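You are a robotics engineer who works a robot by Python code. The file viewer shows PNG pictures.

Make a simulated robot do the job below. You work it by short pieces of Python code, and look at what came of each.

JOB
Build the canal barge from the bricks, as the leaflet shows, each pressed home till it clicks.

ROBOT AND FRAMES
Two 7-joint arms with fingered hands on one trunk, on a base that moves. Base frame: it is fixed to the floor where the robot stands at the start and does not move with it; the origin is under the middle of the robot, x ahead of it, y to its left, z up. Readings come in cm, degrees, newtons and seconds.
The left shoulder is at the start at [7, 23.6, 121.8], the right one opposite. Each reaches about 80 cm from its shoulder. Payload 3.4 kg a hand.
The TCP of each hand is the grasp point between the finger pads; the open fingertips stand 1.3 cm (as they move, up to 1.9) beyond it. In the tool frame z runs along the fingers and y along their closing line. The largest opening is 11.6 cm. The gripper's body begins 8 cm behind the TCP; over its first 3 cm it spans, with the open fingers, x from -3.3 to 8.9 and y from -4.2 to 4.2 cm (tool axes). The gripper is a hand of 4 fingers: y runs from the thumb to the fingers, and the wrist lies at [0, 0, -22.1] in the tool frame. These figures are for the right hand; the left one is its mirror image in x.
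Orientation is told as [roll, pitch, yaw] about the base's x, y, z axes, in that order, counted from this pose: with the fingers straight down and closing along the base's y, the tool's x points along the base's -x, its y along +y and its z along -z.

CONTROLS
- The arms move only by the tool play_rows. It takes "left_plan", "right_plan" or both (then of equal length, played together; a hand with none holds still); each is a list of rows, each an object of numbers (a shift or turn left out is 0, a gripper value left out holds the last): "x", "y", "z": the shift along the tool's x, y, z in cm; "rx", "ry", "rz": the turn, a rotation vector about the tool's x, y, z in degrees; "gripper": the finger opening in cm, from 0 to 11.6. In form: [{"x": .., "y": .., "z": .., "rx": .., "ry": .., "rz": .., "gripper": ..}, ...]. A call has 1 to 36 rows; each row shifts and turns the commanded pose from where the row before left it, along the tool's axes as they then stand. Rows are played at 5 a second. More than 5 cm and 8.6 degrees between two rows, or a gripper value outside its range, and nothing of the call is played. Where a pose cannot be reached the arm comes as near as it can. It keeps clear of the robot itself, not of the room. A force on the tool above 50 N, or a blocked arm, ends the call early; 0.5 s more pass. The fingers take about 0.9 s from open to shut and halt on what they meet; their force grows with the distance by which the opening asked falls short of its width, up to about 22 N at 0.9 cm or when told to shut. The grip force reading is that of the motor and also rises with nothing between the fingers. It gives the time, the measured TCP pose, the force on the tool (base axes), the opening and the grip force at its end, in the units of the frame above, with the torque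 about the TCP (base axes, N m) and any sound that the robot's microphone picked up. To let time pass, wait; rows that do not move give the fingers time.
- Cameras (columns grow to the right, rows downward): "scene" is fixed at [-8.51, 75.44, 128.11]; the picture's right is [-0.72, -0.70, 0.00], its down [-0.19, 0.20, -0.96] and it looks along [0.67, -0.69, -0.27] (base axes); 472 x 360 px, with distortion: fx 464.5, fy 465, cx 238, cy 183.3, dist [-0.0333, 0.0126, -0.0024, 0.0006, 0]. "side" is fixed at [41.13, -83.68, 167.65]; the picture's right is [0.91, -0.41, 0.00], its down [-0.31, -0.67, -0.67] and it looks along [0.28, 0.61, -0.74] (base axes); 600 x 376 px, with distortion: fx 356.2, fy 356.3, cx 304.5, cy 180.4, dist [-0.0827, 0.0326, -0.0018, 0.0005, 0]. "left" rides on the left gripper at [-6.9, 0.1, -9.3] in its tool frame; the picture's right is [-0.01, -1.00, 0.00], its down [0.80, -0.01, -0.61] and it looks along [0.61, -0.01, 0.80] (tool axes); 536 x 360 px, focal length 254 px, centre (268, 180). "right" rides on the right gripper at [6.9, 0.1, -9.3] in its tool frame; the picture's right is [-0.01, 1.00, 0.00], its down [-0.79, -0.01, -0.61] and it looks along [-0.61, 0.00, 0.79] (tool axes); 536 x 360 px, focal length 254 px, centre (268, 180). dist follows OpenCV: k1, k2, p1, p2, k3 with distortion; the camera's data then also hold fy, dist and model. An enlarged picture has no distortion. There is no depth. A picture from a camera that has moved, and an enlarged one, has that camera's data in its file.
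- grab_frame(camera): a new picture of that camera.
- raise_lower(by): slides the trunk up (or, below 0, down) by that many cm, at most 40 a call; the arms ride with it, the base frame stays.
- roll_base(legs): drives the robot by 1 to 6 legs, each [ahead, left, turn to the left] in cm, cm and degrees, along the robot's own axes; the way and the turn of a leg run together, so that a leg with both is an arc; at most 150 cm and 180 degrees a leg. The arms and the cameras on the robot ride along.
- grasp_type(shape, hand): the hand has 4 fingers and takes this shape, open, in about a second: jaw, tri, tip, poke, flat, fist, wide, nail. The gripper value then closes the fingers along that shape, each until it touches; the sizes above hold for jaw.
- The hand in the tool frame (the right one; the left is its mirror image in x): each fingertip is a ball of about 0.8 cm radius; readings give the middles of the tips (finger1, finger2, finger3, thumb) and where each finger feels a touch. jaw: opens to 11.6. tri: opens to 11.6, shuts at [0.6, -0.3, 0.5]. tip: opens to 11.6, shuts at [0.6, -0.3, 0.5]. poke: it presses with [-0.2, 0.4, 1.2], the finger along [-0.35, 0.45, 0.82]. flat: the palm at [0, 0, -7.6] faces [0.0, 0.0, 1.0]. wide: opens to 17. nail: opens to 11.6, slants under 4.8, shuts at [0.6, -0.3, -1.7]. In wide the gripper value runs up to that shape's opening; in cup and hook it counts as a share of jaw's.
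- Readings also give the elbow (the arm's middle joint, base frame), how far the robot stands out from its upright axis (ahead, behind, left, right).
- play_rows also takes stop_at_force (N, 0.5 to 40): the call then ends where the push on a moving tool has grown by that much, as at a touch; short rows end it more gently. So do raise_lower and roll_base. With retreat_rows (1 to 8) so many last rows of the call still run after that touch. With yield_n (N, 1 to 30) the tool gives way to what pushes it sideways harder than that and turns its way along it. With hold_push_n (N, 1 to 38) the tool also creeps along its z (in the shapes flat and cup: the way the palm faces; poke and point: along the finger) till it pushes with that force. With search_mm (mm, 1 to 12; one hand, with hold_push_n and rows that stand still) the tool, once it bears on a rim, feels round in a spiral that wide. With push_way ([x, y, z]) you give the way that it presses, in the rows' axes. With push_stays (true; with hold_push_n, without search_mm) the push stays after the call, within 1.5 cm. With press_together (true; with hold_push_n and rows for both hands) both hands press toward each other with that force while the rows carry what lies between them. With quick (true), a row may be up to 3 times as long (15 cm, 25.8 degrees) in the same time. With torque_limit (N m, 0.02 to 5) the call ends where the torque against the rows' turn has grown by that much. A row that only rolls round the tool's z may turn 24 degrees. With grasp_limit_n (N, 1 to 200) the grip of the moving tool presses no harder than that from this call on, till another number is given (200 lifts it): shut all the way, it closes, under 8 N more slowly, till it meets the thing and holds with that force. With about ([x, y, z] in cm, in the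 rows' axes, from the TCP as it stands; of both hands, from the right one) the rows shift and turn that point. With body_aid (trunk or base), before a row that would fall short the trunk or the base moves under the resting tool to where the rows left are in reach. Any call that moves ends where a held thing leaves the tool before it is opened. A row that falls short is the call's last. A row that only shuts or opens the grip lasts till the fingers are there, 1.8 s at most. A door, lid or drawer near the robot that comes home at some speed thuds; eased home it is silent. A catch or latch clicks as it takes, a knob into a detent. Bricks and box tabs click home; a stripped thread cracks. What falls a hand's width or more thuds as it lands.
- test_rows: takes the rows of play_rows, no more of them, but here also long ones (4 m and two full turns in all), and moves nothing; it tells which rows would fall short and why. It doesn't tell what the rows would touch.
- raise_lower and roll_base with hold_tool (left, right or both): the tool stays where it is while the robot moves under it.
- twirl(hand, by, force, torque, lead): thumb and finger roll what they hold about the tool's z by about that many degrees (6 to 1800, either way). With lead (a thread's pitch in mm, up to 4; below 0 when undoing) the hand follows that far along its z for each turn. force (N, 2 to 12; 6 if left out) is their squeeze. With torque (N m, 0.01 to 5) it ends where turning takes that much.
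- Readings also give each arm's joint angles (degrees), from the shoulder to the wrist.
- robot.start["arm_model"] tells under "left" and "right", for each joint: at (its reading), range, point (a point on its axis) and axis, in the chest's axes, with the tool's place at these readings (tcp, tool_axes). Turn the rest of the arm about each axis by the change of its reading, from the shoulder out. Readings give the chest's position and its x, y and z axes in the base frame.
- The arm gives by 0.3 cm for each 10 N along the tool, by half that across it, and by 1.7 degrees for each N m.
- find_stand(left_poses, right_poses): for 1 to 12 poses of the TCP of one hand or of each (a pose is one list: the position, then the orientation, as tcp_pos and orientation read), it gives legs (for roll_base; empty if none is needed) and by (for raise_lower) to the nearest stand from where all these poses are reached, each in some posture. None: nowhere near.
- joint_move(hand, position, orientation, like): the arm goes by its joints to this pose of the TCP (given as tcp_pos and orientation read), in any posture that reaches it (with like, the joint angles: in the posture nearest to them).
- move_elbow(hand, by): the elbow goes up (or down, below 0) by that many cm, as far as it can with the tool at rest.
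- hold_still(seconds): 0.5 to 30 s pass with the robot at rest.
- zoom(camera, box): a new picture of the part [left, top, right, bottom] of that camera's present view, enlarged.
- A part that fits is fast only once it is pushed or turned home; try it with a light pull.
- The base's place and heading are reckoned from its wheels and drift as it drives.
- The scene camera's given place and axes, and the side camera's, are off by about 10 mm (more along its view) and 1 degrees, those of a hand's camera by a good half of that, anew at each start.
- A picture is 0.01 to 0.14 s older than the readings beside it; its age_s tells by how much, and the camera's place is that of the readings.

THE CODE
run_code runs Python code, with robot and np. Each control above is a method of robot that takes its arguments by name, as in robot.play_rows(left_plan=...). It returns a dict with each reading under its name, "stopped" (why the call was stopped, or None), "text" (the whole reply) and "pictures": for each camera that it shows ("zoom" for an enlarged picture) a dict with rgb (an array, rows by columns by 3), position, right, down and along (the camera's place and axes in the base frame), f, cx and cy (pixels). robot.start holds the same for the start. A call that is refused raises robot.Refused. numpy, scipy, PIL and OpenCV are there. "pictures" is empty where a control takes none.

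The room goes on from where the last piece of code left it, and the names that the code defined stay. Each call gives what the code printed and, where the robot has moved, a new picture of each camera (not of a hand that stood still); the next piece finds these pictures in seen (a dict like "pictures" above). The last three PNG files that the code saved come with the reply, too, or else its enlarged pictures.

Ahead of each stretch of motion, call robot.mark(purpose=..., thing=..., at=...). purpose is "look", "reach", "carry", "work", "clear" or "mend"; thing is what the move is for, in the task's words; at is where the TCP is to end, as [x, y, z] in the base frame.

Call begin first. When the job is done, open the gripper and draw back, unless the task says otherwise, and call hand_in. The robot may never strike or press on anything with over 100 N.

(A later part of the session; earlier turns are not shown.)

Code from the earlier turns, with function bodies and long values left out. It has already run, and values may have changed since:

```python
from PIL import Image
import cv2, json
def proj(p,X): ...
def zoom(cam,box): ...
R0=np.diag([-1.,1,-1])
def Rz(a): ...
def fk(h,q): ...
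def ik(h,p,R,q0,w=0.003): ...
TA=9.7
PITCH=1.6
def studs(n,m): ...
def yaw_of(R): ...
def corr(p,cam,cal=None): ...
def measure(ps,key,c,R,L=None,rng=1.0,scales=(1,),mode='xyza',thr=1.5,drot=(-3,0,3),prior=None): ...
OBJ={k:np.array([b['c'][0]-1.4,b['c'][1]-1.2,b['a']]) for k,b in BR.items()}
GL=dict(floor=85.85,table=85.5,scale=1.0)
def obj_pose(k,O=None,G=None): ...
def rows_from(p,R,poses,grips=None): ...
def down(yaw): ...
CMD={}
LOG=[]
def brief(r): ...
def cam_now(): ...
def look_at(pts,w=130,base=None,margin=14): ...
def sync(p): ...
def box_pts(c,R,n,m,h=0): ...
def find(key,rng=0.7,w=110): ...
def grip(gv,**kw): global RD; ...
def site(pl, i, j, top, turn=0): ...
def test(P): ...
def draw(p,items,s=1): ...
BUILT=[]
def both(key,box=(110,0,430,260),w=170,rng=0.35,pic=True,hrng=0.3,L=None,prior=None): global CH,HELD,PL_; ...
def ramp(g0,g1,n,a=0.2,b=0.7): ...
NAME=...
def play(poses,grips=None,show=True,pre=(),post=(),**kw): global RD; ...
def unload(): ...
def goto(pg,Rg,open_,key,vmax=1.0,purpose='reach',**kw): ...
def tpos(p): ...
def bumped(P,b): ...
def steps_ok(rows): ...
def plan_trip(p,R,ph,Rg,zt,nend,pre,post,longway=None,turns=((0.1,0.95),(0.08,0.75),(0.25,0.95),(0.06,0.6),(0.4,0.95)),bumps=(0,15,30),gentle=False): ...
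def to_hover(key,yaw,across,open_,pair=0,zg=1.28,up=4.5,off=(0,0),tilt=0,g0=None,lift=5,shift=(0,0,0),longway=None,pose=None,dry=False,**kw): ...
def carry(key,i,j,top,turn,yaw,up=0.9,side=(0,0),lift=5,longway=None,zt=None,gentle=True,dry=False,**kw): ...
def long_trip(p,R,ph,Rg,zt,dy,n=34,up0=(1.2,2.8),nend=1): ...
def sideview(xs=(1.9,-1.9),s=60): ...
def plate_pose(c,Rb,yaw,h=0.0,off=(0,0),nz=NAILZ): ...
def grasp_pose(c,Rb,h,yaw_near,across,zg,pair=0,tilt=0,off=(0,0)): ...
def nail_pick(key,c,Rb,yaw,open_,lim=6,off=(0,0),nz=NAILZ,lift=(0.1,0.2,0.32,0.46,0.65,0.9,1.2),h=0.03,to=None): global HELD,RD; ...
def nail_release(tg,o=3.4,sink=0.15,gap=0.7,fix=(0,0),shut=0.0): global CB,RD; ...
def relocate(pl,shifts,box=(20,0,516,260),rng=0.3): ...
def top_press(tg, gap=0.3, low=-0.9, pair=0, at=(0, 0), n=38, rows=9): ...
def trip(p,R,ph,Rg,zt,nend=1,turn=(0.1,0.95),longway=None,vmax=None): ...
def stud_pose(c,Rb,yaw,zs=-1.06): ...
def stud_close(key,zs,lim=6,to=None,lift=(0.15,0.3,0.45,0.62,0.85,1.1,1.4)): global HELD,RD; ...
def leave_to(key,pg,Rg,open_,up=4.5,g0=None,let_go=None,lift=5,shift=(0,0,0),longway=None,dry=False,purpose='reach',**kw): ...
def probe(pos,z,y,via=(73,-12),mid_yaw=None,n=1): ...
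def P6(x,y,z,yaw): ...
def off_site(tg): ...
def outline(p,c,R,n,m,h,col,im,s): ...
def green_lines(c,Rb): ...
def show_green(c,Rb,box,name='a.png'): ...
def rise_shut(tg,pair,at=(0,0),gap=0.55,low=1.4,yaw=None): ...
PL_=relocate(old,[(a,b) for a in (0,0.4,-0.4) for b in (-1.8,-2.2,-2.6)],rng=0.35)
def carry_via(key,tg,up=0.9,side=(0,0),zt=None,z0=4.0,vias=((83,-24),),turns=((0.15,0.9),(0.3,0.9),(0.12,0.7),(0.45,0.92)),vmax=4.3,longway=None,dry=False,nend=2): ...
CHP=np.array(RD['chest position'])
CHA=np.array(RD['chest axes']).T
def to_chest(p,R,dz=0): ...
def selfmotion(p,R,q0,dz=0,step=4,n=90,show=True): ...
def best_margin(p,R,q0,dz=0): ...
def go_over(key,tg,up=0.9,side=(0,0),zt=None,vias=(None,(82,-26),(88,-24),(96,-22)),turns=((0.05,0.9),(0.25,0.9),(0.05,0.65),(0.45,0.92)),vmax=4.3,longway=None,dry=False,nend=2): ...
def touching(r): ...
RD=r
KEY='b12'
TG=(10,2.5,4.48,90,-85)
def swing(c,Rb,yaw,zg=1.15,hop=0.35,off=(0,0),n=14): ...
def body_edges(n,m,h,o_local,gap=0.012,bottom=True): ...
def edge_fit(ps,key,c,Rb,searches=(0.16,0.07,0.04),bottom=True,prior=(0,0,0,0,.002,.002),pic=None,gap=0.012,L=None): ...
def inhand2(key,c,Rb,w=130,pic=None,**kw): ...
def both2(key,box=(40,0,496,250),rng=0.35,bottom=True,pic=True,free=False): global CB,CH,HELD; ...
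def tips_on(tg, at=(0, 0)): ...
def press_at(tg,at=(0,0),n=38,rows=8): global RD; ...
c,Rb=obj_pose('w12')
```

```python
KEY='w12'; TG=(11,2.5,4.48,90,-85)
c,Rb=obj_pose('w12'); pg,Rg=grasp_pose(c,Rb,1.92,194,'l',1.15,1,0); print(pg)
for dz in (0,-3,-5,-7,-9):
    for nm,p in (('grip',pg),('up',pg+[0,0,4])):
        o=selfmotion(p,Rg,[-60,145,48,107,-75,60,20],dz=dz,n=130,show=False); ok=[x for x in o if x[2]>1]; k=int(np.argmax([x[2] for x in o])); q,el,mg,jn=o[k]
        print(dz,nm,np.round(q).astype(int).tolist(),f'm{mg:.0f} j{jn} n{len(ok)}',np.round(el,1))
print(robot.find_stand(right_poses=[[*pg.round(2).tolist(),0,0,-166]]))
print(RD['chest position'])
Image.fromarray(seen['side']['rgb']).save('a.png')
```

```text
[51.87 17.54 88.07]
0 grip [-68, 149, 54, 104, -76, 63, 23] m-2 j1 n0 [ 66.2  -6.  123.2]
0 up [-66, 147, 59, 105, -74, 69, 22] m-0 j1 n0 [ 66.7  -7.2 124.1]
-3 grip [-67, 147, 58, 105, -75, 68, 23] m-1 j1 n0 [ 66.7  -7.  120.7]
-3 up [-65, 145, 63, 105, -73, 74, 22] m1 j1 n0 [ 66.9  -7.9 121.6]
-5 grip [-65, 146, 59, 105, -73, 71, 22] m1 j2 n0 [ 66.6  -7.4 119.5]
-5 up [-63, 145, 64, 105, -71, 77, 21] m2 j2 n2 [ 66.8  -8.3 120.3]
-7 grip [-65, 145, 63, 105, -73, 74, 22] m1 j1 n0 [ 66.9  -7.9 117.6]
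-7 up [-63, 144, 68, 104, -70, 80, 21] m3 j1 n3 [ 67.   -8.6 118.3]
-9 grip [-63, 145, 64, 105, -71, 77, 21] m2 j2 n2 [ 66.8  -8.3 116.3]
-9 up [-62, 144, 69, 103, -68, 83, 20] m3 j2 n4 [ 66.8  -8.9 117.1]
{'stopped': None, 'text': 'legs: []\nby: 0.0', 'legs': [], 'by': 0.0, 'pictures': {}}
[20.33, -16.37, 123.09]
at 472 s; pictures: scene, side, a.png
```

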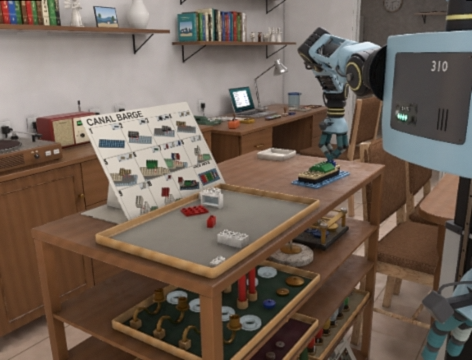

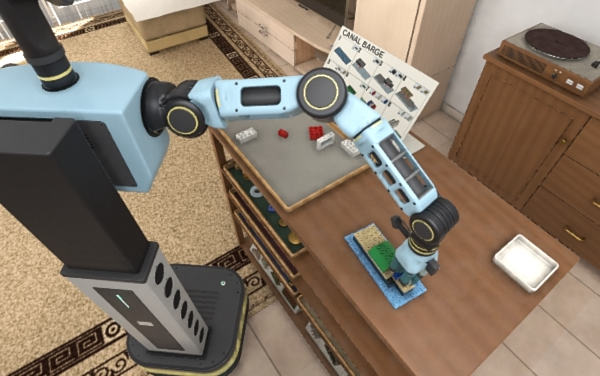

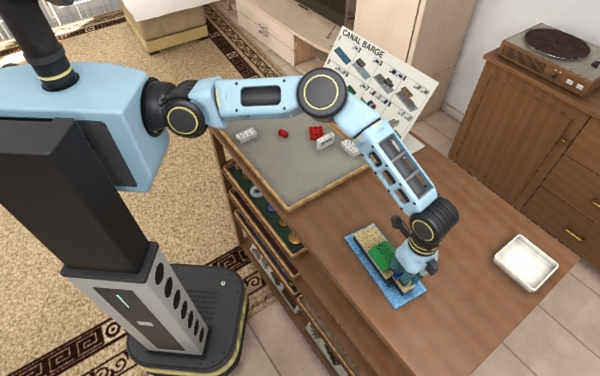

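```python
CHP0,CHA0=np.array(RD['chest position']),np.array(RD['chest axes']).T
def stand(turn,ahead=0,left=0,dz=0):
    global CHP,CHA
    b=np.array([20.08,-15.2,0]); CHA=Rz(turn)@CHA0; CHP=b+Rz(turn)@(CHP0-b)+Rz(62.9)@np.array([ahead,left,dz])
def margin(p,y,q0):
    o=selfmotion(p,down(y),q0,n=60,step=8,show=False); k=int(np.argmax([x[2] for x in o])); q,el,mg,jn=o[k]
    return f'{np.round(q).astype(int).tolist()} m{mg:.0f} j{jn} n{len([x for x in o if x[2]>1])}'
cases=[('w12',pg,194,[-60,145,48,107,-75,60,20]),('bow',[79,-61,91.3],-85,[-5,105,-128,63,50,59,104]),('bow up',[79,-61,96],-85,[-5,105,-128,63,50,59,104]),('stern up',[77.8,-44.3,97],94,[-55,137,-92,103,69,63,-83]),('stern',[76,-44.3,93],185,[-18,136,-97,106,39,38,-160]),('r34',[83.3,-.6,86.5],71,[-51,121,7,88,-61,47,84]),('w2',[88.3,-12.3,87.7],190,[-14,106,-25,86,-68,54,-49])]
for st in ((10,0,0,0),(15,0,0,0),(15,0,0,4),(8,6,0,0),(0,10,0,0)):
    stand(*st); print(st)
    for nm,p,y,q0 in cases: print('   ',nm,margin(p,y,q0))
stand(0)
Image.fromarray(seen['side']['rgb']).save('a.png')
```

```text
(10, 0, 0, 0)
    w12 [-67, 141, 38, 112, -84, 50, 31] m-1 j1 n0
    bow [-52, 71, -133, 38, 102, 84, 105] m14 j3 n13
    bow up [-55, 74, -136, 42, 105, 91, 103] m11 j3 n8
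    stern up [-51, 120, -104, 96, 73, 67, -87] m15 j1 n3
    stern [-6, 125, -119, 99, 46, 42, -168] m4 j7 n2
    r34 [-20, 110, -26, 93, -67, 45, 84] m37 j2 n16
    w2 [2, 114, -60, 88, -50, 41, -62] m33 j2 n20
(15, 0, 0, 0)
    w12 [-63, 134, 33, 117, -88, 50, 34] m3 j1 n1
    bow [-63, 56, -143, 24, 123, 87, 112] m3 j1 n3
    bow up [-67, 43, 148, 25, -165, 97, 124] m-1 j3 n0
    stern up [-49, 111, -112, 92, 76, 71, -88] m17 j1 n3
    stern [2, 121, -133, 94, 50, 46, -172] m0 j7 n0
    r34 [-9, 114, -45, 95, -59, 39, 79] m33 j2 n17
    w2 [10, 117, -74, 89, -42, 38, -69] m30 j2 n19
(15, 0, 0, 4)
    w12 [-70, 137, 32, 113, -91, 45, 36] m-4 j1 n0
    bow [-71, 47, -152, 2, 139, 79, 121] m-5 j1 n0
    bow up [-67, 53, -147, 18, 130, 87, 115] m-1 j1 n0
    stern up [-50, 108, -105, 90, 78, 66, -88] m16 j1 n3
    stern [5, 115, -135, 92, 55, 43, -174] m-2 j7 n0
    r34 [-19, 108, -38, 91, -62, 36, 80] m39 j2 n19
    w2 [6, 111, -73, 85, -42, 34, -69] m36 j2 n18
(8, 6, 0, 0)
    w12 [-65, 142, 36, 123, -92, 48, 43] m1 j1 n1
    bow [-73, 52, -153, 5, 141, 83, 117] m-7 j1 n0
    bow up [-69, 42, 129, 26, -145, 96, 125] m-3 j1 n0
    stern up [-49, 114, -109, 93, 75, 70, -92] m17 j1 n3
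    stern [1, 123, -129, 95, 47, 45, -175] m-3 j7 n0
    r34 [-12, 116, -40, 104, -66, 37, 84] m31 j2 n16
    w2 [7, 119, -70, 97, -48, 35, -66] m28 j2 n21
(0, 10, 0, 0)
    w12 [-70, 149, 44, 124, -94, 52, 45] m-4 j1 n0
    bow [-58, 70, -128, 26, 102, 84, 104] m8 j1 n8
    bow up [-61, 70, -139, 27, 113, 91, 105] m5 j1 n5
    stern up [-50, 121, -103, 95, 71, 66, -94] m16 j1 n3
    stern [-5, 126, -118, 97, 42, 42, -174] m-2 j7 n0
    r34 [-21, 115, -26, 107, -73, 39, 90] m32 j2 n13
    w2 [1, 118, -58, 100, -56, 36, -60] m29 j2 n18
at 472 s; pictures: a.png
```

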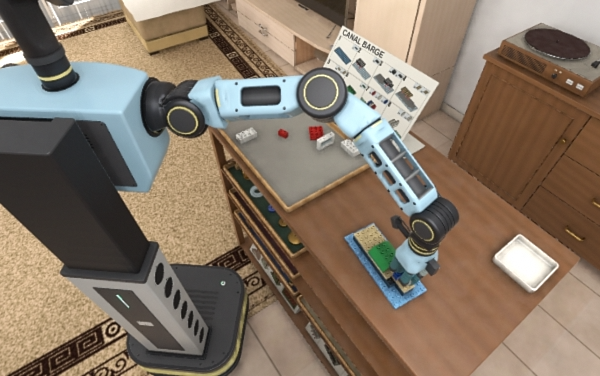

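```python
stand(0)
o=selfmotion(pg+[0,0,3],Rg,[110,30,-126,104,-76,60,23],n=60,step=8,show=False)
for q,el,mg,jn in o:
    if mg>0: print(np.round(q).astype(int).tolist(),np.round(el,1),round(mg),jn)
q0=np.array(RD['right_joint angles'],float)
pc,Rc=to_chest(np.array(RD['right_tcp_pos'])+[0,0,6],down(-85)); q0,e=ik('right',pc,Rc,q0); print(q0.round(),e)
k=int(np.argmax([x[2] for x in o])); q1=o[k][0]; print(q1.round())
for u in np.linspace(0,1,13):
    q=q0+(q1-q0)*u; p,R,pts=fk('right',q); p=CHA@p+CHP; R=CHA@R
    print(np.round(p,1),'z axis',np.round(R[:,2],2),'yaw',round(yaw_of(R@R0.T)),'elbow',np.round(CHA@pts[3]+CHP,0),'wrist',np.round(CHA@pts[5]+CHP,0))
Image.fromarray(seen['side']['rgb']).save('a.png')
```

```text
[108, 29, -129, 103, -79, 58, 24] [ 65.6  -4.9 128.7] 18 3
[104, 32, -124, 103, -83, 62, 24] [ 66.3  -5.4 127.2] 23 3
[100, 34, -120, 103, -86, 65, 25] [ 66.9  -5.8 125.7] 27 3
[96, 35, -115, 103, -89, 69, 25] [ 67.4  -6.3 124.2] 32 3
[92, 37, -110, 103, -92, 72, 25] [ 67.7  -6.7 122.7] 37 3
[88, 38, -105, 103, -95, 75, 25] [ 67.9  -7.1 121.2] 40 6
[83, 39, -100, 103, -98, 78, 24] [ 68.   -7.5 119.7] 37 6
[79, 39, -94, 103, -100, 81, 24] [ 68.   -7.9 118.2] 34 6
[75, 39, -89, 103, -103, 85, 23] [ 67.8  -8.2 116.8] 30 6
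[70, 39, -84, 103, -106, 88, 22] [ 67.6  -8.5 115.3] 27 6
[66, 38, -79, 103, -109, 91, 21] [ 67.2  -8.8 113.8] 24 6
[62, 37, -74, 103, -112, 94, 20] [ 66.8  -9.  112.4] 21 6
[57, 36, -69, 103, -115, 97, 19] [ 66.2  -9.3 110.9] 18 6
[53, 35, -64, 103, -118, 99, 17] [ 65.5  -9.5 109.5] 16 6
[49, 33, -59, 103, -121, 102, 16] [ 64.7  -9.7 108.1] 13 6
[46, 31, -54, 103, -125, 105, 14] [ 63.7  -9.8 106.8] 10 6
[42, 29, -50, 103, -128, 108, 12] [ 62.6  -9.9 105.5] 7 6
[39, 26, -46, 103, -132, 111, 9] [ 61.5 -10.  104.3] 4 6
[36, 23, -42, 103, -137, 113, 7] [ 60.2 -10.  103.1] 2 6
[ -14.  112. -126.   66.   51.   67.  104.] 0.00039226913153828585
[  88.   38. -105.  103.  -95.   75.   25.]
[ 79.  -59.4  98.8] z axis [ 0.  0. -1.] yaw -85 elbow [ 68. -33. 131.] wrist [ 79. -59. 121.]
[ 72.2 -54.4  90.3] z axis [-0.23  0.18 -0.96] yaw -76 elbow [ 68. -35. 128.] wrist [ 77. -58. 112.]
[ 66.1 -47.6  84.2] z axis [-0.44  0.32 -0.84] yaw -65 elbow [ 68. -35. 125.] wrist [ 76. -55. 103.]
[ 60.6 -40.2  80.4] z axis [-0.64  0.38 -0.67] yaw -48 elbow [ 68. -35. 122.] wrist [ 75. -49.  95.]
[ 56.1 -33.1  78.5] z axis [-0.8   0.35 -0.5 ] yaw -16 elbow [ 69. -34. 119.] wrist [ 74. -41.  89.]
[ 52.6 -26.7  77.9] z axis [-0.91  0.23 -0.36] yaw 33 elbow [ 69. -31. 116.] wrist [ 73. -32.  86.]
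[ 50.2 -21.1  78. ] z axis [-0.95  0.05 -0.3 ] yaw 68 elbow [ 69. -29. 114.] wrist [ 71. -22.  85.]
[ 49.  -15.9  78.3] z axis [-0.93 -0.16 -0.33] yaw 89 elbow [ 70. -25. 113.] wrist [ 70. -12.  86.]
[ 48.9 -10.5  78.8] z axis [-0.84 -0.32 -0.44] yaw 107 elbow [ 70. -21. 113.] wrist [67. -3. 89.]
[49.6 -4.6 79.8] z axis [-0.67 -0.41 -0.62] yaw 126 elbow [ 70. -18. 114.] wrist [65.  4. 93.]
[50.7  2.3 81.8] z axis [-0.46 -0.38 -0.8 ] yaw 149 elbow [ 70. -14. 115.] wrist [ 61.  11. 100.]
[51.7  9.8 85.4] z axis [-0.22 -0.24 -0.94] yaw 173 elbow [ 69. -10. 118.] wrist [ 57.  15. 106.]
[51.9 17.5 91.1] z axis [ 0. -0. -1.] yaw -166 elbow [ 68.  -7. 121.] wrist [ 52.  18. 113.]
at 472 s; pictures: a.png
```

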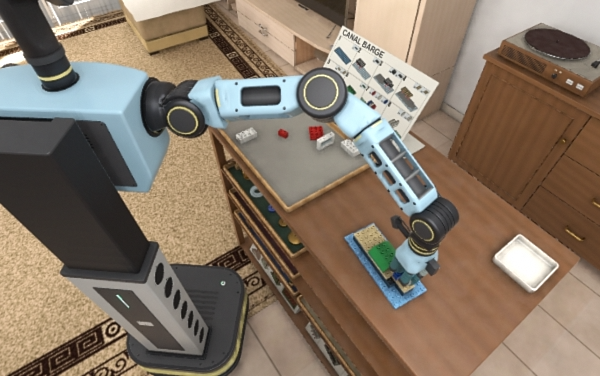

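```python
for st in ((20,0,0,0),(24,0,0,0)):
    stand(*st); print(st,margin(pg,194,[-60,135,30,117,-88,50,34]),margin(pg+[0,0,4],194,[-60,135,30,117,-88,50,34]))
stand(0)
BT=22; b0=np.array([20.08,-15.2,0])
ph=b0+Rz(-BT)@(pg+[0,0,4.4]-b0); Rh=Rz(-BT)@Rg; print(ph,yaw_of(Rh@R0.T))
pa,R=sync(cam_now()); unload(); p,R=CMD['right']
dy=(yaw_of(Rh@R0.T)-yaw_of(R@R0.T))%360; print(dy)
P=long_trip(p,R,ph,Rh,99,dy,n=34,up0=(1.4,3.0))
print(steps_ok(rows_from(*CMD['right'],P))); test(P)
for q,Rq in P[::3]: print(np.round(q,1),round(yaw_of(Rq@R0.T)))
Image.fromarray(seen['side']['rgb']).save('a.png')
```

```text
(20, 0, 0, 0) [-57, 128, 25, 122, -91, 49, 37] m9 j1 n3 [-49, 124, 25, 125, -86, 55, 34] m17 j1 n4
(24, 0, 0, 0) [-51, 121, 19, 125, -94, 50, 38] m15 j1 n4 [-46, 113, 23, 128, -92, 61, 35] m16 j4 n6
[61.82  3.24 92.47] 172.1279215803894
257.659911878467
True
['every row is in reach', 'right fingertips at the last pose, as now bent (base frame): [[63.4, 2.3, 92.3], [59.6, 2.7, 92.4], [59.7, 3.6, 92.4], [63.4, 3.2, 92.3]]']
[ 78.9 -59.2  92.7] -86
[ 78.9 -59.   94.9] -74
[ 79.3 -56.2  96.4] -50
[ 79.5 -50.2  97.5] -27
[ 78.8 -42.2  98.1] -4
[ 77.4 -34.3  98.3] 20
[ 75.3 -26.5  98.3] 43
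[ 72.7 -18.9  98. ] 67
[ 69.7 -11.5  97.4] 90
[66.2 -4.3 96.4] 114
[63.3  0.9 94.9] 137
[61.9  3.1 93.1] 160
at 472 s; pictures: scene, side, a.png
```

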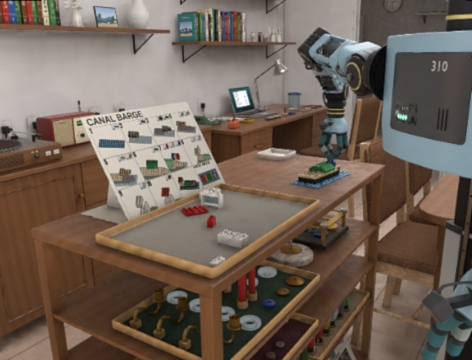

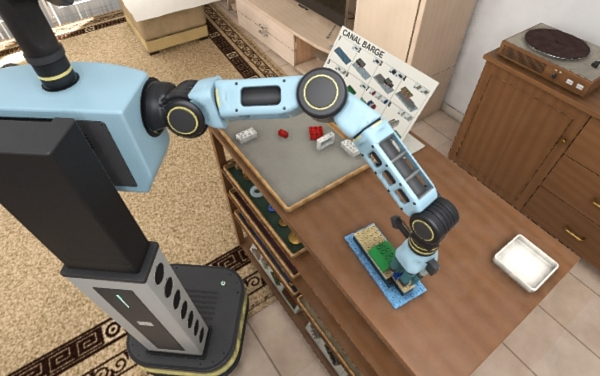

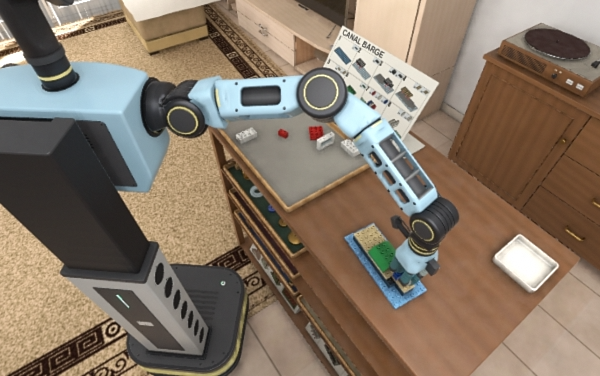

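```python
robot.mark(purpose='reach',thing=NAME['w12'],at=pg.round(1).tolist())
r=play(P,ramp(0,3.8,len(P),0.4,0.8))
assert r['stopped'] is None and np.linalg.norm(np.array(r['right_tcp_pos'])-ph)<1
r=robot.roll_base(legs=[[0,0,BT]]); RD=r; LOG.append(r); brief(r); print(r['robot x, y, heading'])
c,Rb,ps=find('w12',rng=1.0)
Image.fromarray(draw(corr(zoom('right',[130,0,430,201]),'right'),[(c,Rb,studs(2,1),(255,0,0))],2)).save('a.png')
```

```text
time_s: 480.6 | right_tcp_pos: [61.47, 2.96, 92.72] | right_orientation: [-0.3, -0.8, 172.5] | right_contact_force: [1.0, 0.3, 0.3] | right_wrist_torque: [0.0, 0.0, 0.02] | right_finger_gap: 3.84 | right_grip_force: 0.1 | right_fingertips: [[1.84, 2.72, 0.55], [-1.91, 2.64, 0.47], [-1.93, -2.69, 0.56], [1.81, -2.74, 0.53]] | right_joint angles: [-44.0, 120.2, 21.1, 128.5, -88.0, 55.9, 34.9] | right joints allow a turn about the tool's z of: [140.0, -200.0]
   reading - command [-0.35 -0.28  0.25] [0.4  0.75 0.37]
time_s: 482.5 | right_tcp_pos: [51.53, 16.98, 92.6] | right_orientation: [-0.4, -1.0, -165.5] | right_contact_force: [-0.5, -0.4, 0.3] | right_wrist_torque: [-0.02, 0.01, 0.02] | right_finger_gap: 3.84 | right_grip_force: 0.0 | right_fingertips: [[1.84, 2.72, 0.55], [-1.91, 2.64, 0.47], [-1.93, -2.69, 0.56], [1.81, -2.74, 0.53]] | right_joint angles: [-45.1, 120.3, 21.3, 126.5, -87.0, 55.5, 32.9]
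[20.02, -15.49, 84.8]
w12 studs 2 at [53.69 18.2  88.78] yaw -75.67 vs map [-0.03  0.2   0.08] 0.2 res 0.0001
at 482 s; pictures: scene, right, left, side, a.png
```

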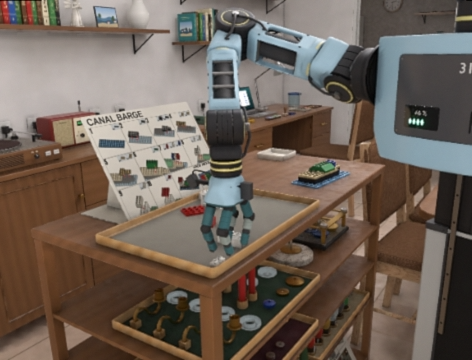

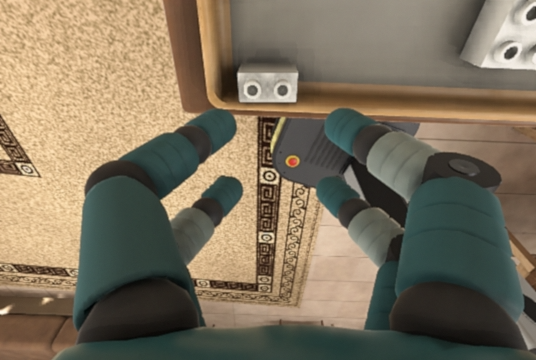

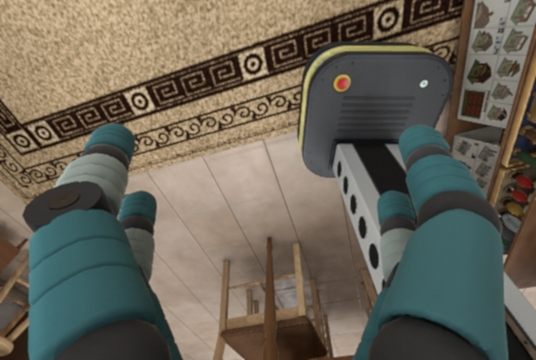

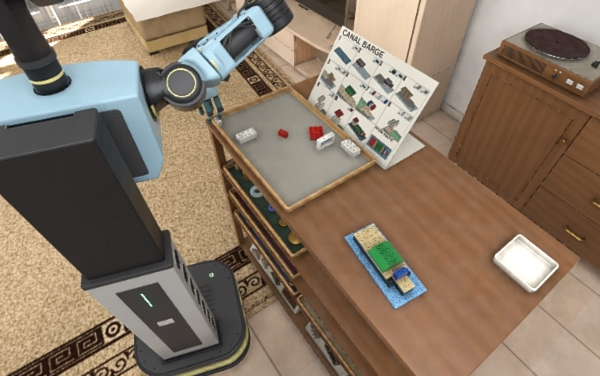

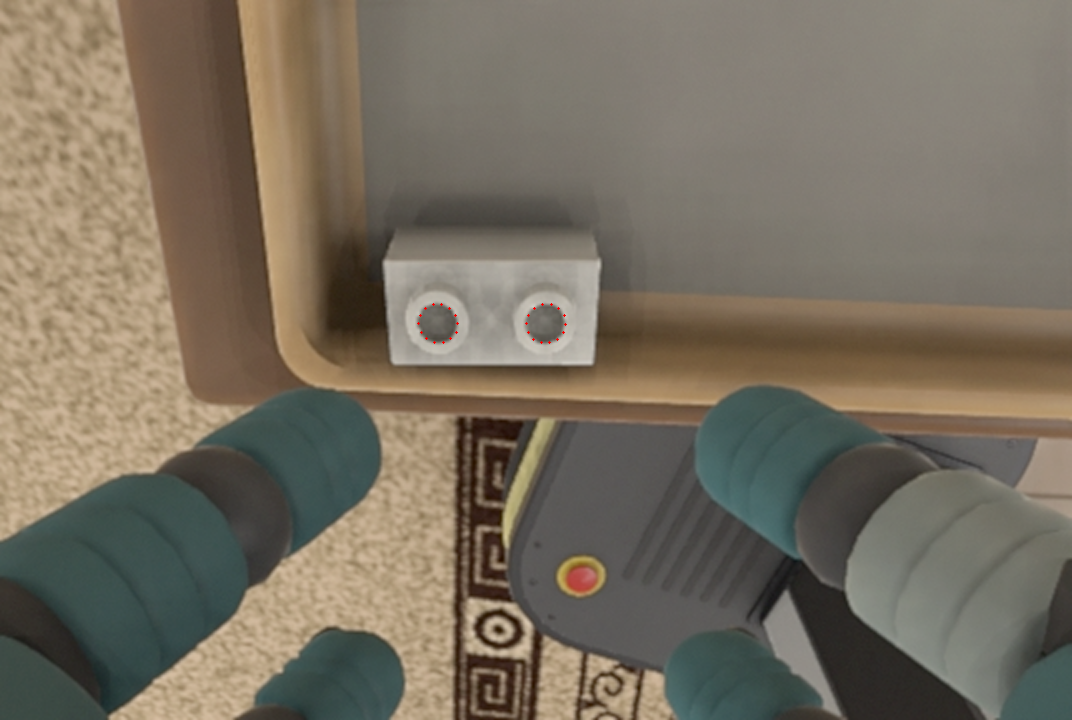

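```python
p=corr(zoom('right',[170,20,330,128]),'right'); s=2
im=np.array(Image.fromarray(p['rgb']).resize((1072,720),Image.BICUBIC)); im=(255*(im/255.)**0.8).astype(np.uint8)
Rt=Rz(TA); fl=c[2]-2.28
print('brick corners (table frame)',[np.round(tpos(q),2).tolist() for q in box_pts(c,Rb,2,1)[::2]])
def line(a,b,col):
    for u in (proj(p,np.linspace(a,b,60))+.5)*s: cv2.circle(im,(int(u[0]),int(u[1])),1,col,-1)
T=lambda x,y,z: Rt@np.array([x,y,z])
tc=tpos(c); print(tc)
for z,col in ((fl,(255,0,0)),(fl+1.6,(0,0,255))):
    for dy_ in (2.8,3.8): line(T(tc[0]-2,tc[1]+dy_,z),T(tc[0]+5,tc[1]+dy_,z),col)
    for dx_ in (-1.0,-2.0): line(T(tc[0]+dx_,tc[1]-6,z),T(tc[0]+dx_,tc[1]+4,z),col)
Image.fromarray(im).save('a.png')
Image.fromarray(zoom('scene',[185,230,255,283])['rgb']).resize((944,720),Image.BICUBIC).save('b.png')
```

```text
brick corners (table frame) [[55.06, 10.42], [56.66, 10.55], [55.32, 7.23], [56.92, 7.36]]
[55.99  8.89]
at 482 s; pictures: a.png, b.png
```

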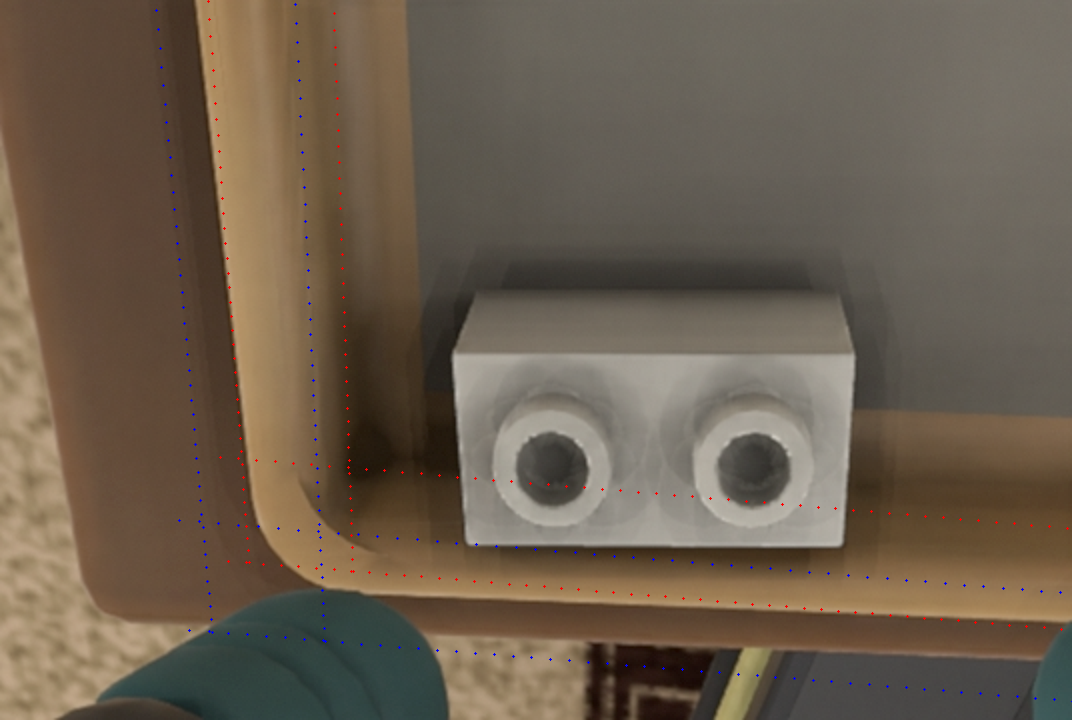

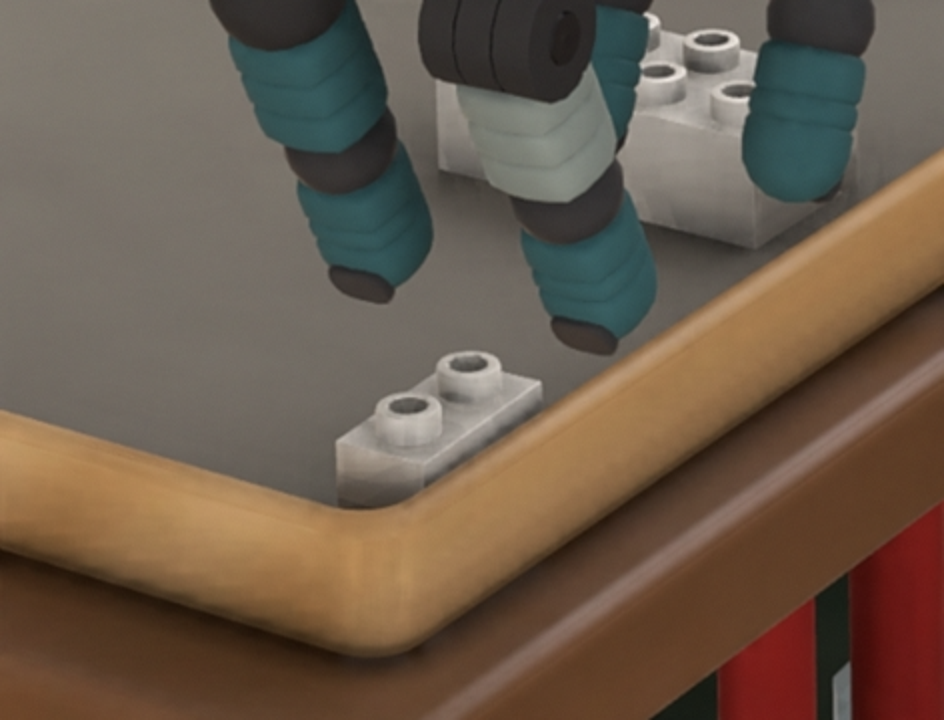

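```python
c[2]=88.75
p1,Rg=grasp_pose(c,Rb,1.92,194,'l',2.55,1,0,(0.25,0.1))
r=goto(p1,Rg,3.8,'w12')
HELD=inhand2('w12',c,Rb,pic=[195,60,385,188]); t,R=CMD['right']; cb=t+R@HELD[0]; Rbb=R@HELD[1]
tips=np.array(RD['right_fingertips'])
for k in (0,3): print('tip in brick',np.round(Rbb.T@(t+R@tips[k]-cb)+[0,0,2.28],2))
Image.fromarray(zoom('scene',[185,230,255,283])['rgb']).resize((944,720),Image.BICUBIC).save('a.png')
```

```text
time_s: 483.9 | right_tcp_pos: [51.92, 17.63, 89.51] | right_orientation: [-0.1, -0.1, -165.5] | right_contact_force: [0.2, 0.0, 2.3] | right_wrist_torque: [0.11, -0.05, -0.03] | right_finger_gap: 3.81 | right_grip_force: 0.0 | right_fingertips: [[1.84, 2.72, 0.55], [-1.91, 2.64, 0.47], [-1.93, -2.69, 0.56], [1.9, -2.66, 0.38]] | right_touch: [-, -, -, [2.02, -2.99, 1.36]] | right_joint angles: [-52.4, 124.1, 22.4, 122.9, -89.7, 50.7, 34.7] | right joints allow a turn about the tool's z of: [130.0, -200.0]
   reading - command [-0.09  0.12 -0.01] [0.07 0.12 0.17]
edges 62 good 60 median 0.0023 studs 2
held: in tool [ 2.05 -0.15  0.7 ] lean [ -0.56  -0.14 -75.64] world [53.8  18.22 88.75]
tip in brick [ 2.87 -0.21  2.42]
tip in brick [-2.51 -0.16  2.61]
at 484 s; pictures: scene, right, side, b.png, a.png
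```

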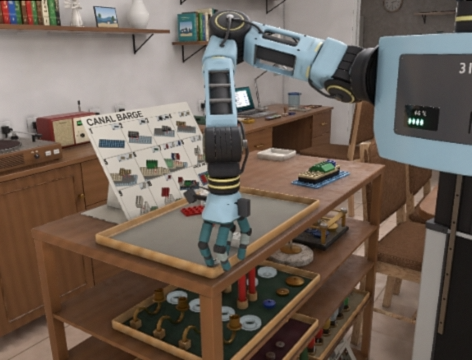

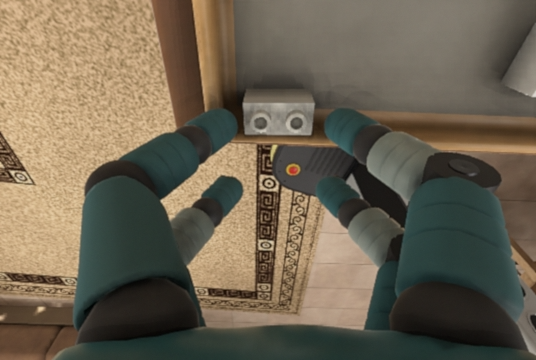

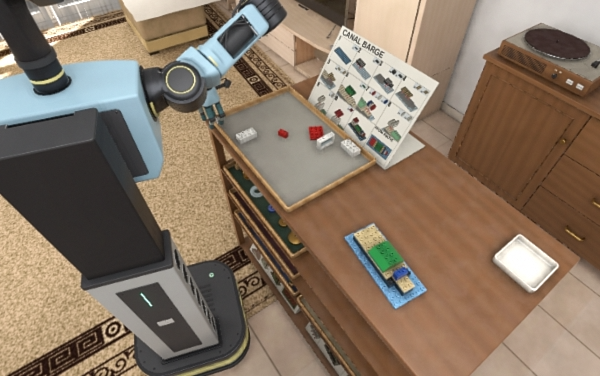

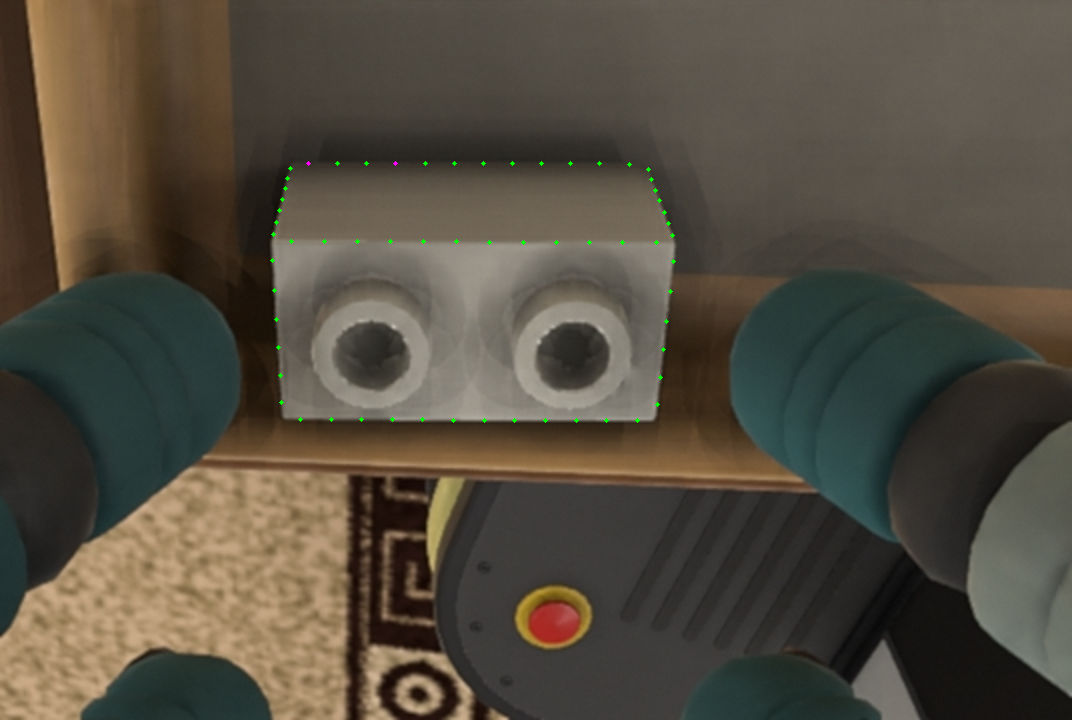

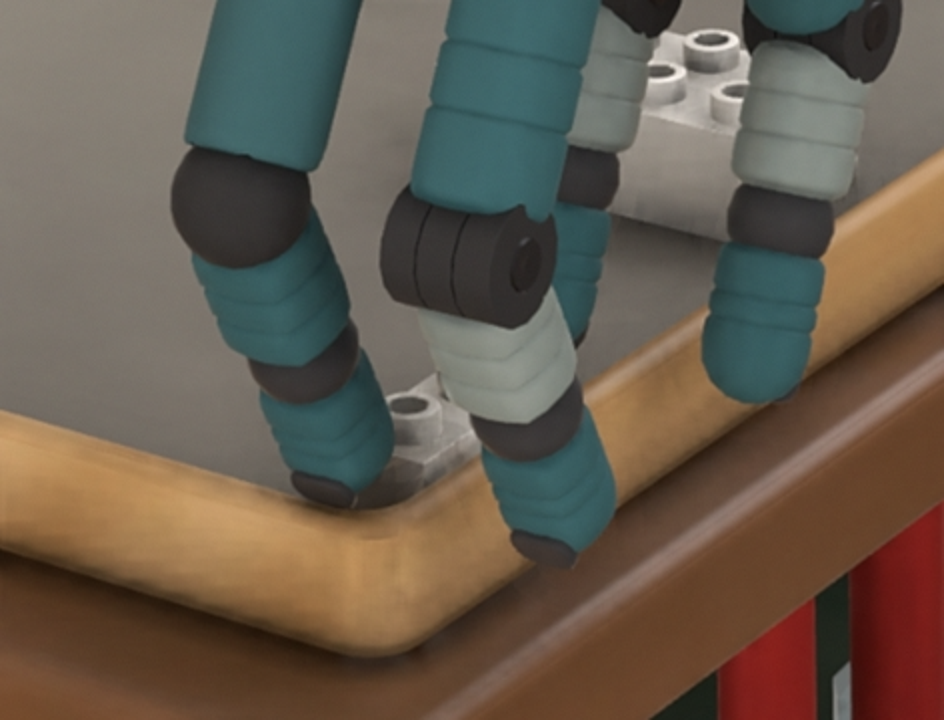

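```python
robot.mark(purpose='reach',thing=NAME['w12'],at=np.round(t+Rbb@np.array([2.0,0.3,-1.4]),1).tolist())
R=Rg; pts=[t+Rbb@np.array(v) for v in ((0.2,0.2,0.03),(0.6,0.27,-0.03),(1.15,0.32,-0.08),(1.7,0.37,-0.08),(2.15,0.4,-0.08),(2.35,0.42,-0.08))]
r=play([(q,R) for q in pts])
c=cb+Rbb@np.array([1.95,0.1,0]); ps=look_at(box_pts(c,Rbb,2,1),130); m=measure(ps,'w12',c,Rbb,rng=0.9,thr=2.0,prior=[0,0,0.05,0,0,0],drot=(-16,-8,0,8,16)); c,Rb=m[0],m[1]
HELD=inhand2('w12',c,Rb,pic=[175,60,365,188]); t,R=CMD['right']; c=t+R@HELD[0]; Rb=R@HELD[1]; print('table frame',tpos(c),[np.round(tpos(q),2).tolist() for q in box_pts(c,Rb,2,1)[::2]])
Image.fromarray(zoom('scene',[195,225,265,278])['rgb']).resize((944,720),Image.BICUBIC).save('a.png')
```

```text
time_s: 485.6 | right_tcp_pos: [52.96, 15.52, 89.34] | right_orientation: [-0.3, 0.4, -165.9] | right_contact_force: [-0.6, 0.5, 0.3] | right_wrist_torque: [0.07, 0.01, 0.01] | right_finger_gap: 3.86 | right_grip_force: 0.1 | right_fingertips: [[1.84, 2.72, 0.55], [-1.91, 2.64, 0.47], [-1.93, -2.69, 0.56], [1.79, -2.72, 0.46]] | right_touch: [-, -, -, [1.86, -2.18, 0.87]] | right_joint angles: [-48.3, 119.5, 17.4, 126.8, -94.2, 51.7, 35.7] | right joints allow a turn about the tool's z of: [140.0, -200.0]
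   reading - command [ 0.11  0.12 -0.04] [ 0.39 -0.31 -0.23]
edges 56 good 54 median 0.0015 studs 2
held: in tool [ 1.67 -0.61  0.48] lean [ -0.41  -0.22 -78.88] world [54.36 16.6  88.88]
table frame [56.38  7.2 ] [[55.54, 8.78], [57.14, 8.82], [55.62, 5.58], [57.22, 5.62]]
at 486 s; pictures: scene, right, side, b.png, a.png
```

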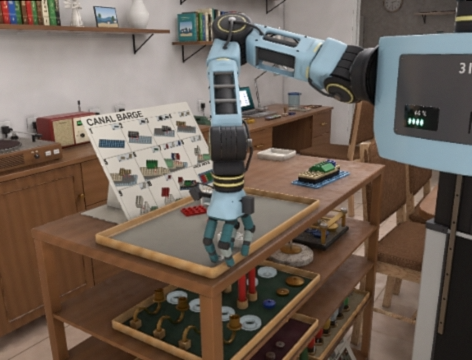

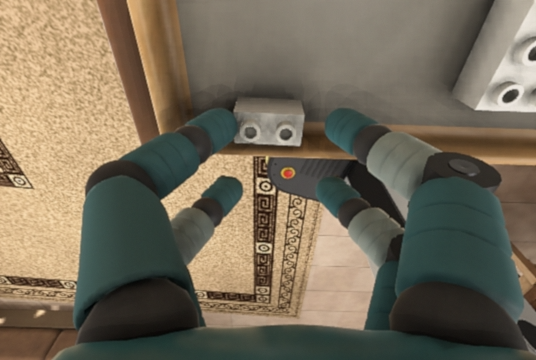

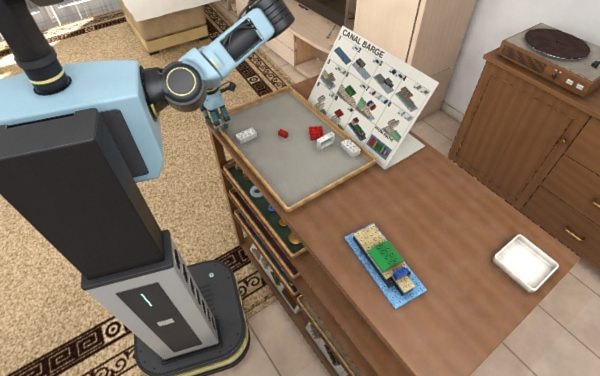

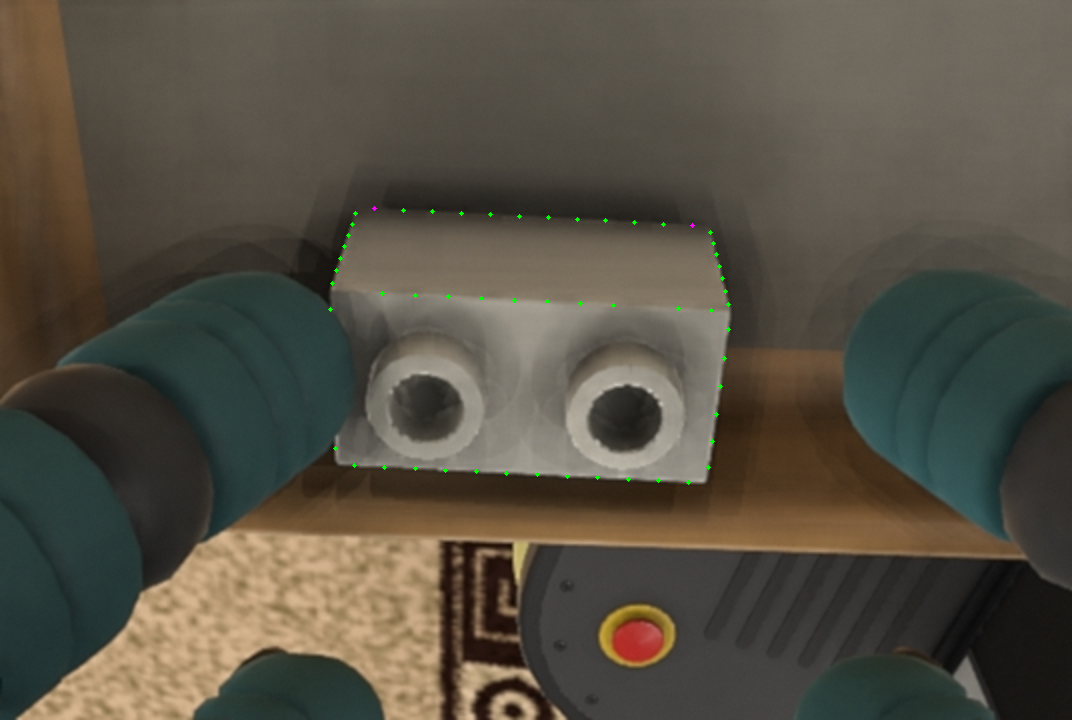

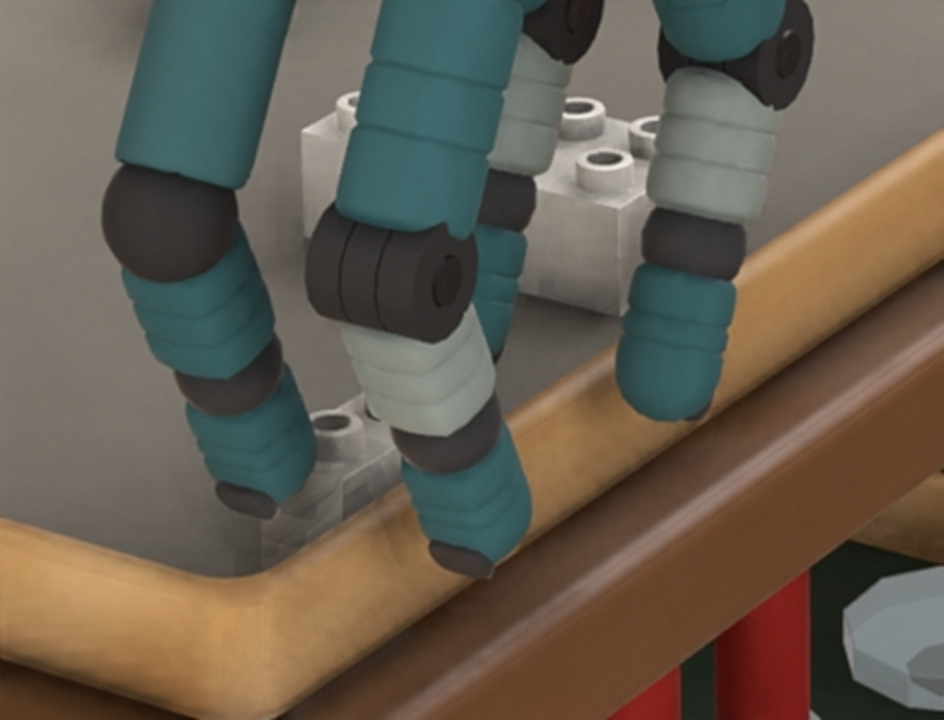

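```python
Rb=Rz(yaw_of(Rb)); c[2]-=0.04
pg,Rg=grasp_pose(c,Rb,1.92,194,'l',1.15,1,0,(0,0.02))
r=goto(pg,Rg,4.2,'w12',vmax=0.7)
HELD=inhand2('w12',c,Rb,pic=[195,60,385,188]); t,R=CMD['right']; c=t+R@HELD[0]; Rb=R@HELD[1]
assert np.linalg.norm(r['right_contact_force'])<3 and not touching(r)
e=HELD[0]-np.array([1.88,0,HELD[0][2]])
if abs(e[0])>0.12: r=play([(t+R@e,R)]*2,post=[dict(gripper=2.3)])
else: r=grip(2.3)
HELD=inhand2('w12',c,Rb,pic=[195,60,385,188])
```

```text
time_s: 486.9 | right_tcp_pos: [52.54, 16.24, 88.3] | right_orientation: [-0.2, -0.3, -168.8] | right_contact_force: [-0.5, 0.2, -0.1] | right_wrist_torque: [-0.02, 0.01, -0.03] | right_finger_gap: 4.15 | right_grip_force: 0.1 | right_fingertips: [[1.93, 2.91, 0.53], [-1.84, 2.94, 0.45], [-1.9, -2.96, 0.48], [1.8, -2.9, 0.5]] | right_joint angles: [-52.0, 121.4, 19.3, 124.8, -93.7, 49.6, 38.8] | right joints allow a turn about the tool's z of: [130.0, -210.0]
   reading - command [0.02 0.   0.09] [0.14 0.33 0.08]
edges 62 good 57 median 0.0015 studs 2
held: in tool [ 1.92 -0.06 -0.5 ] lean [ -0.42  -0.11 -78.84] world [54.25 16.68 88.8 ]
time_s: 488.4 | right_tcp_pos: [52.53, 16.23, 88.28] | right_orientation: [-0.2, -0.3, -168.8] | right_contact_force: [0.5, 1.0, -0.9] | right_mean force: [0.12, -0.17, -0.17] | right_wrist_torque: [0.01, -0.03, 0.01] | right_finger_gap: 2.33 | right_grip_force: 4.3 | right_fingertips: [[1.95, 2.16, 0.38], [-1.86, 0.79, 0.13], [-1.89, -0.73, 0.09], [1.75, -2.08, 0.36]] | right_touch: [[1.9, 1.58, 0.43], -, -, [1.74, -1.47, 0.37]] | right_joint angles: [-52.0, 121.4, 19.3, 124.8, -93.8, 49.6, 38.9] | right joints allow a turn about the tool's z of: [130.0, -210.0]
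edges 62 good 60 median 0.0027 studs 2
held: in tool [ 1.94  0.01 -0.57] lean [ -0.57   0.38 -78.86] world [54.27 16.6  88.85]
at 488 s; pictures: scene, right, side, b.png
```

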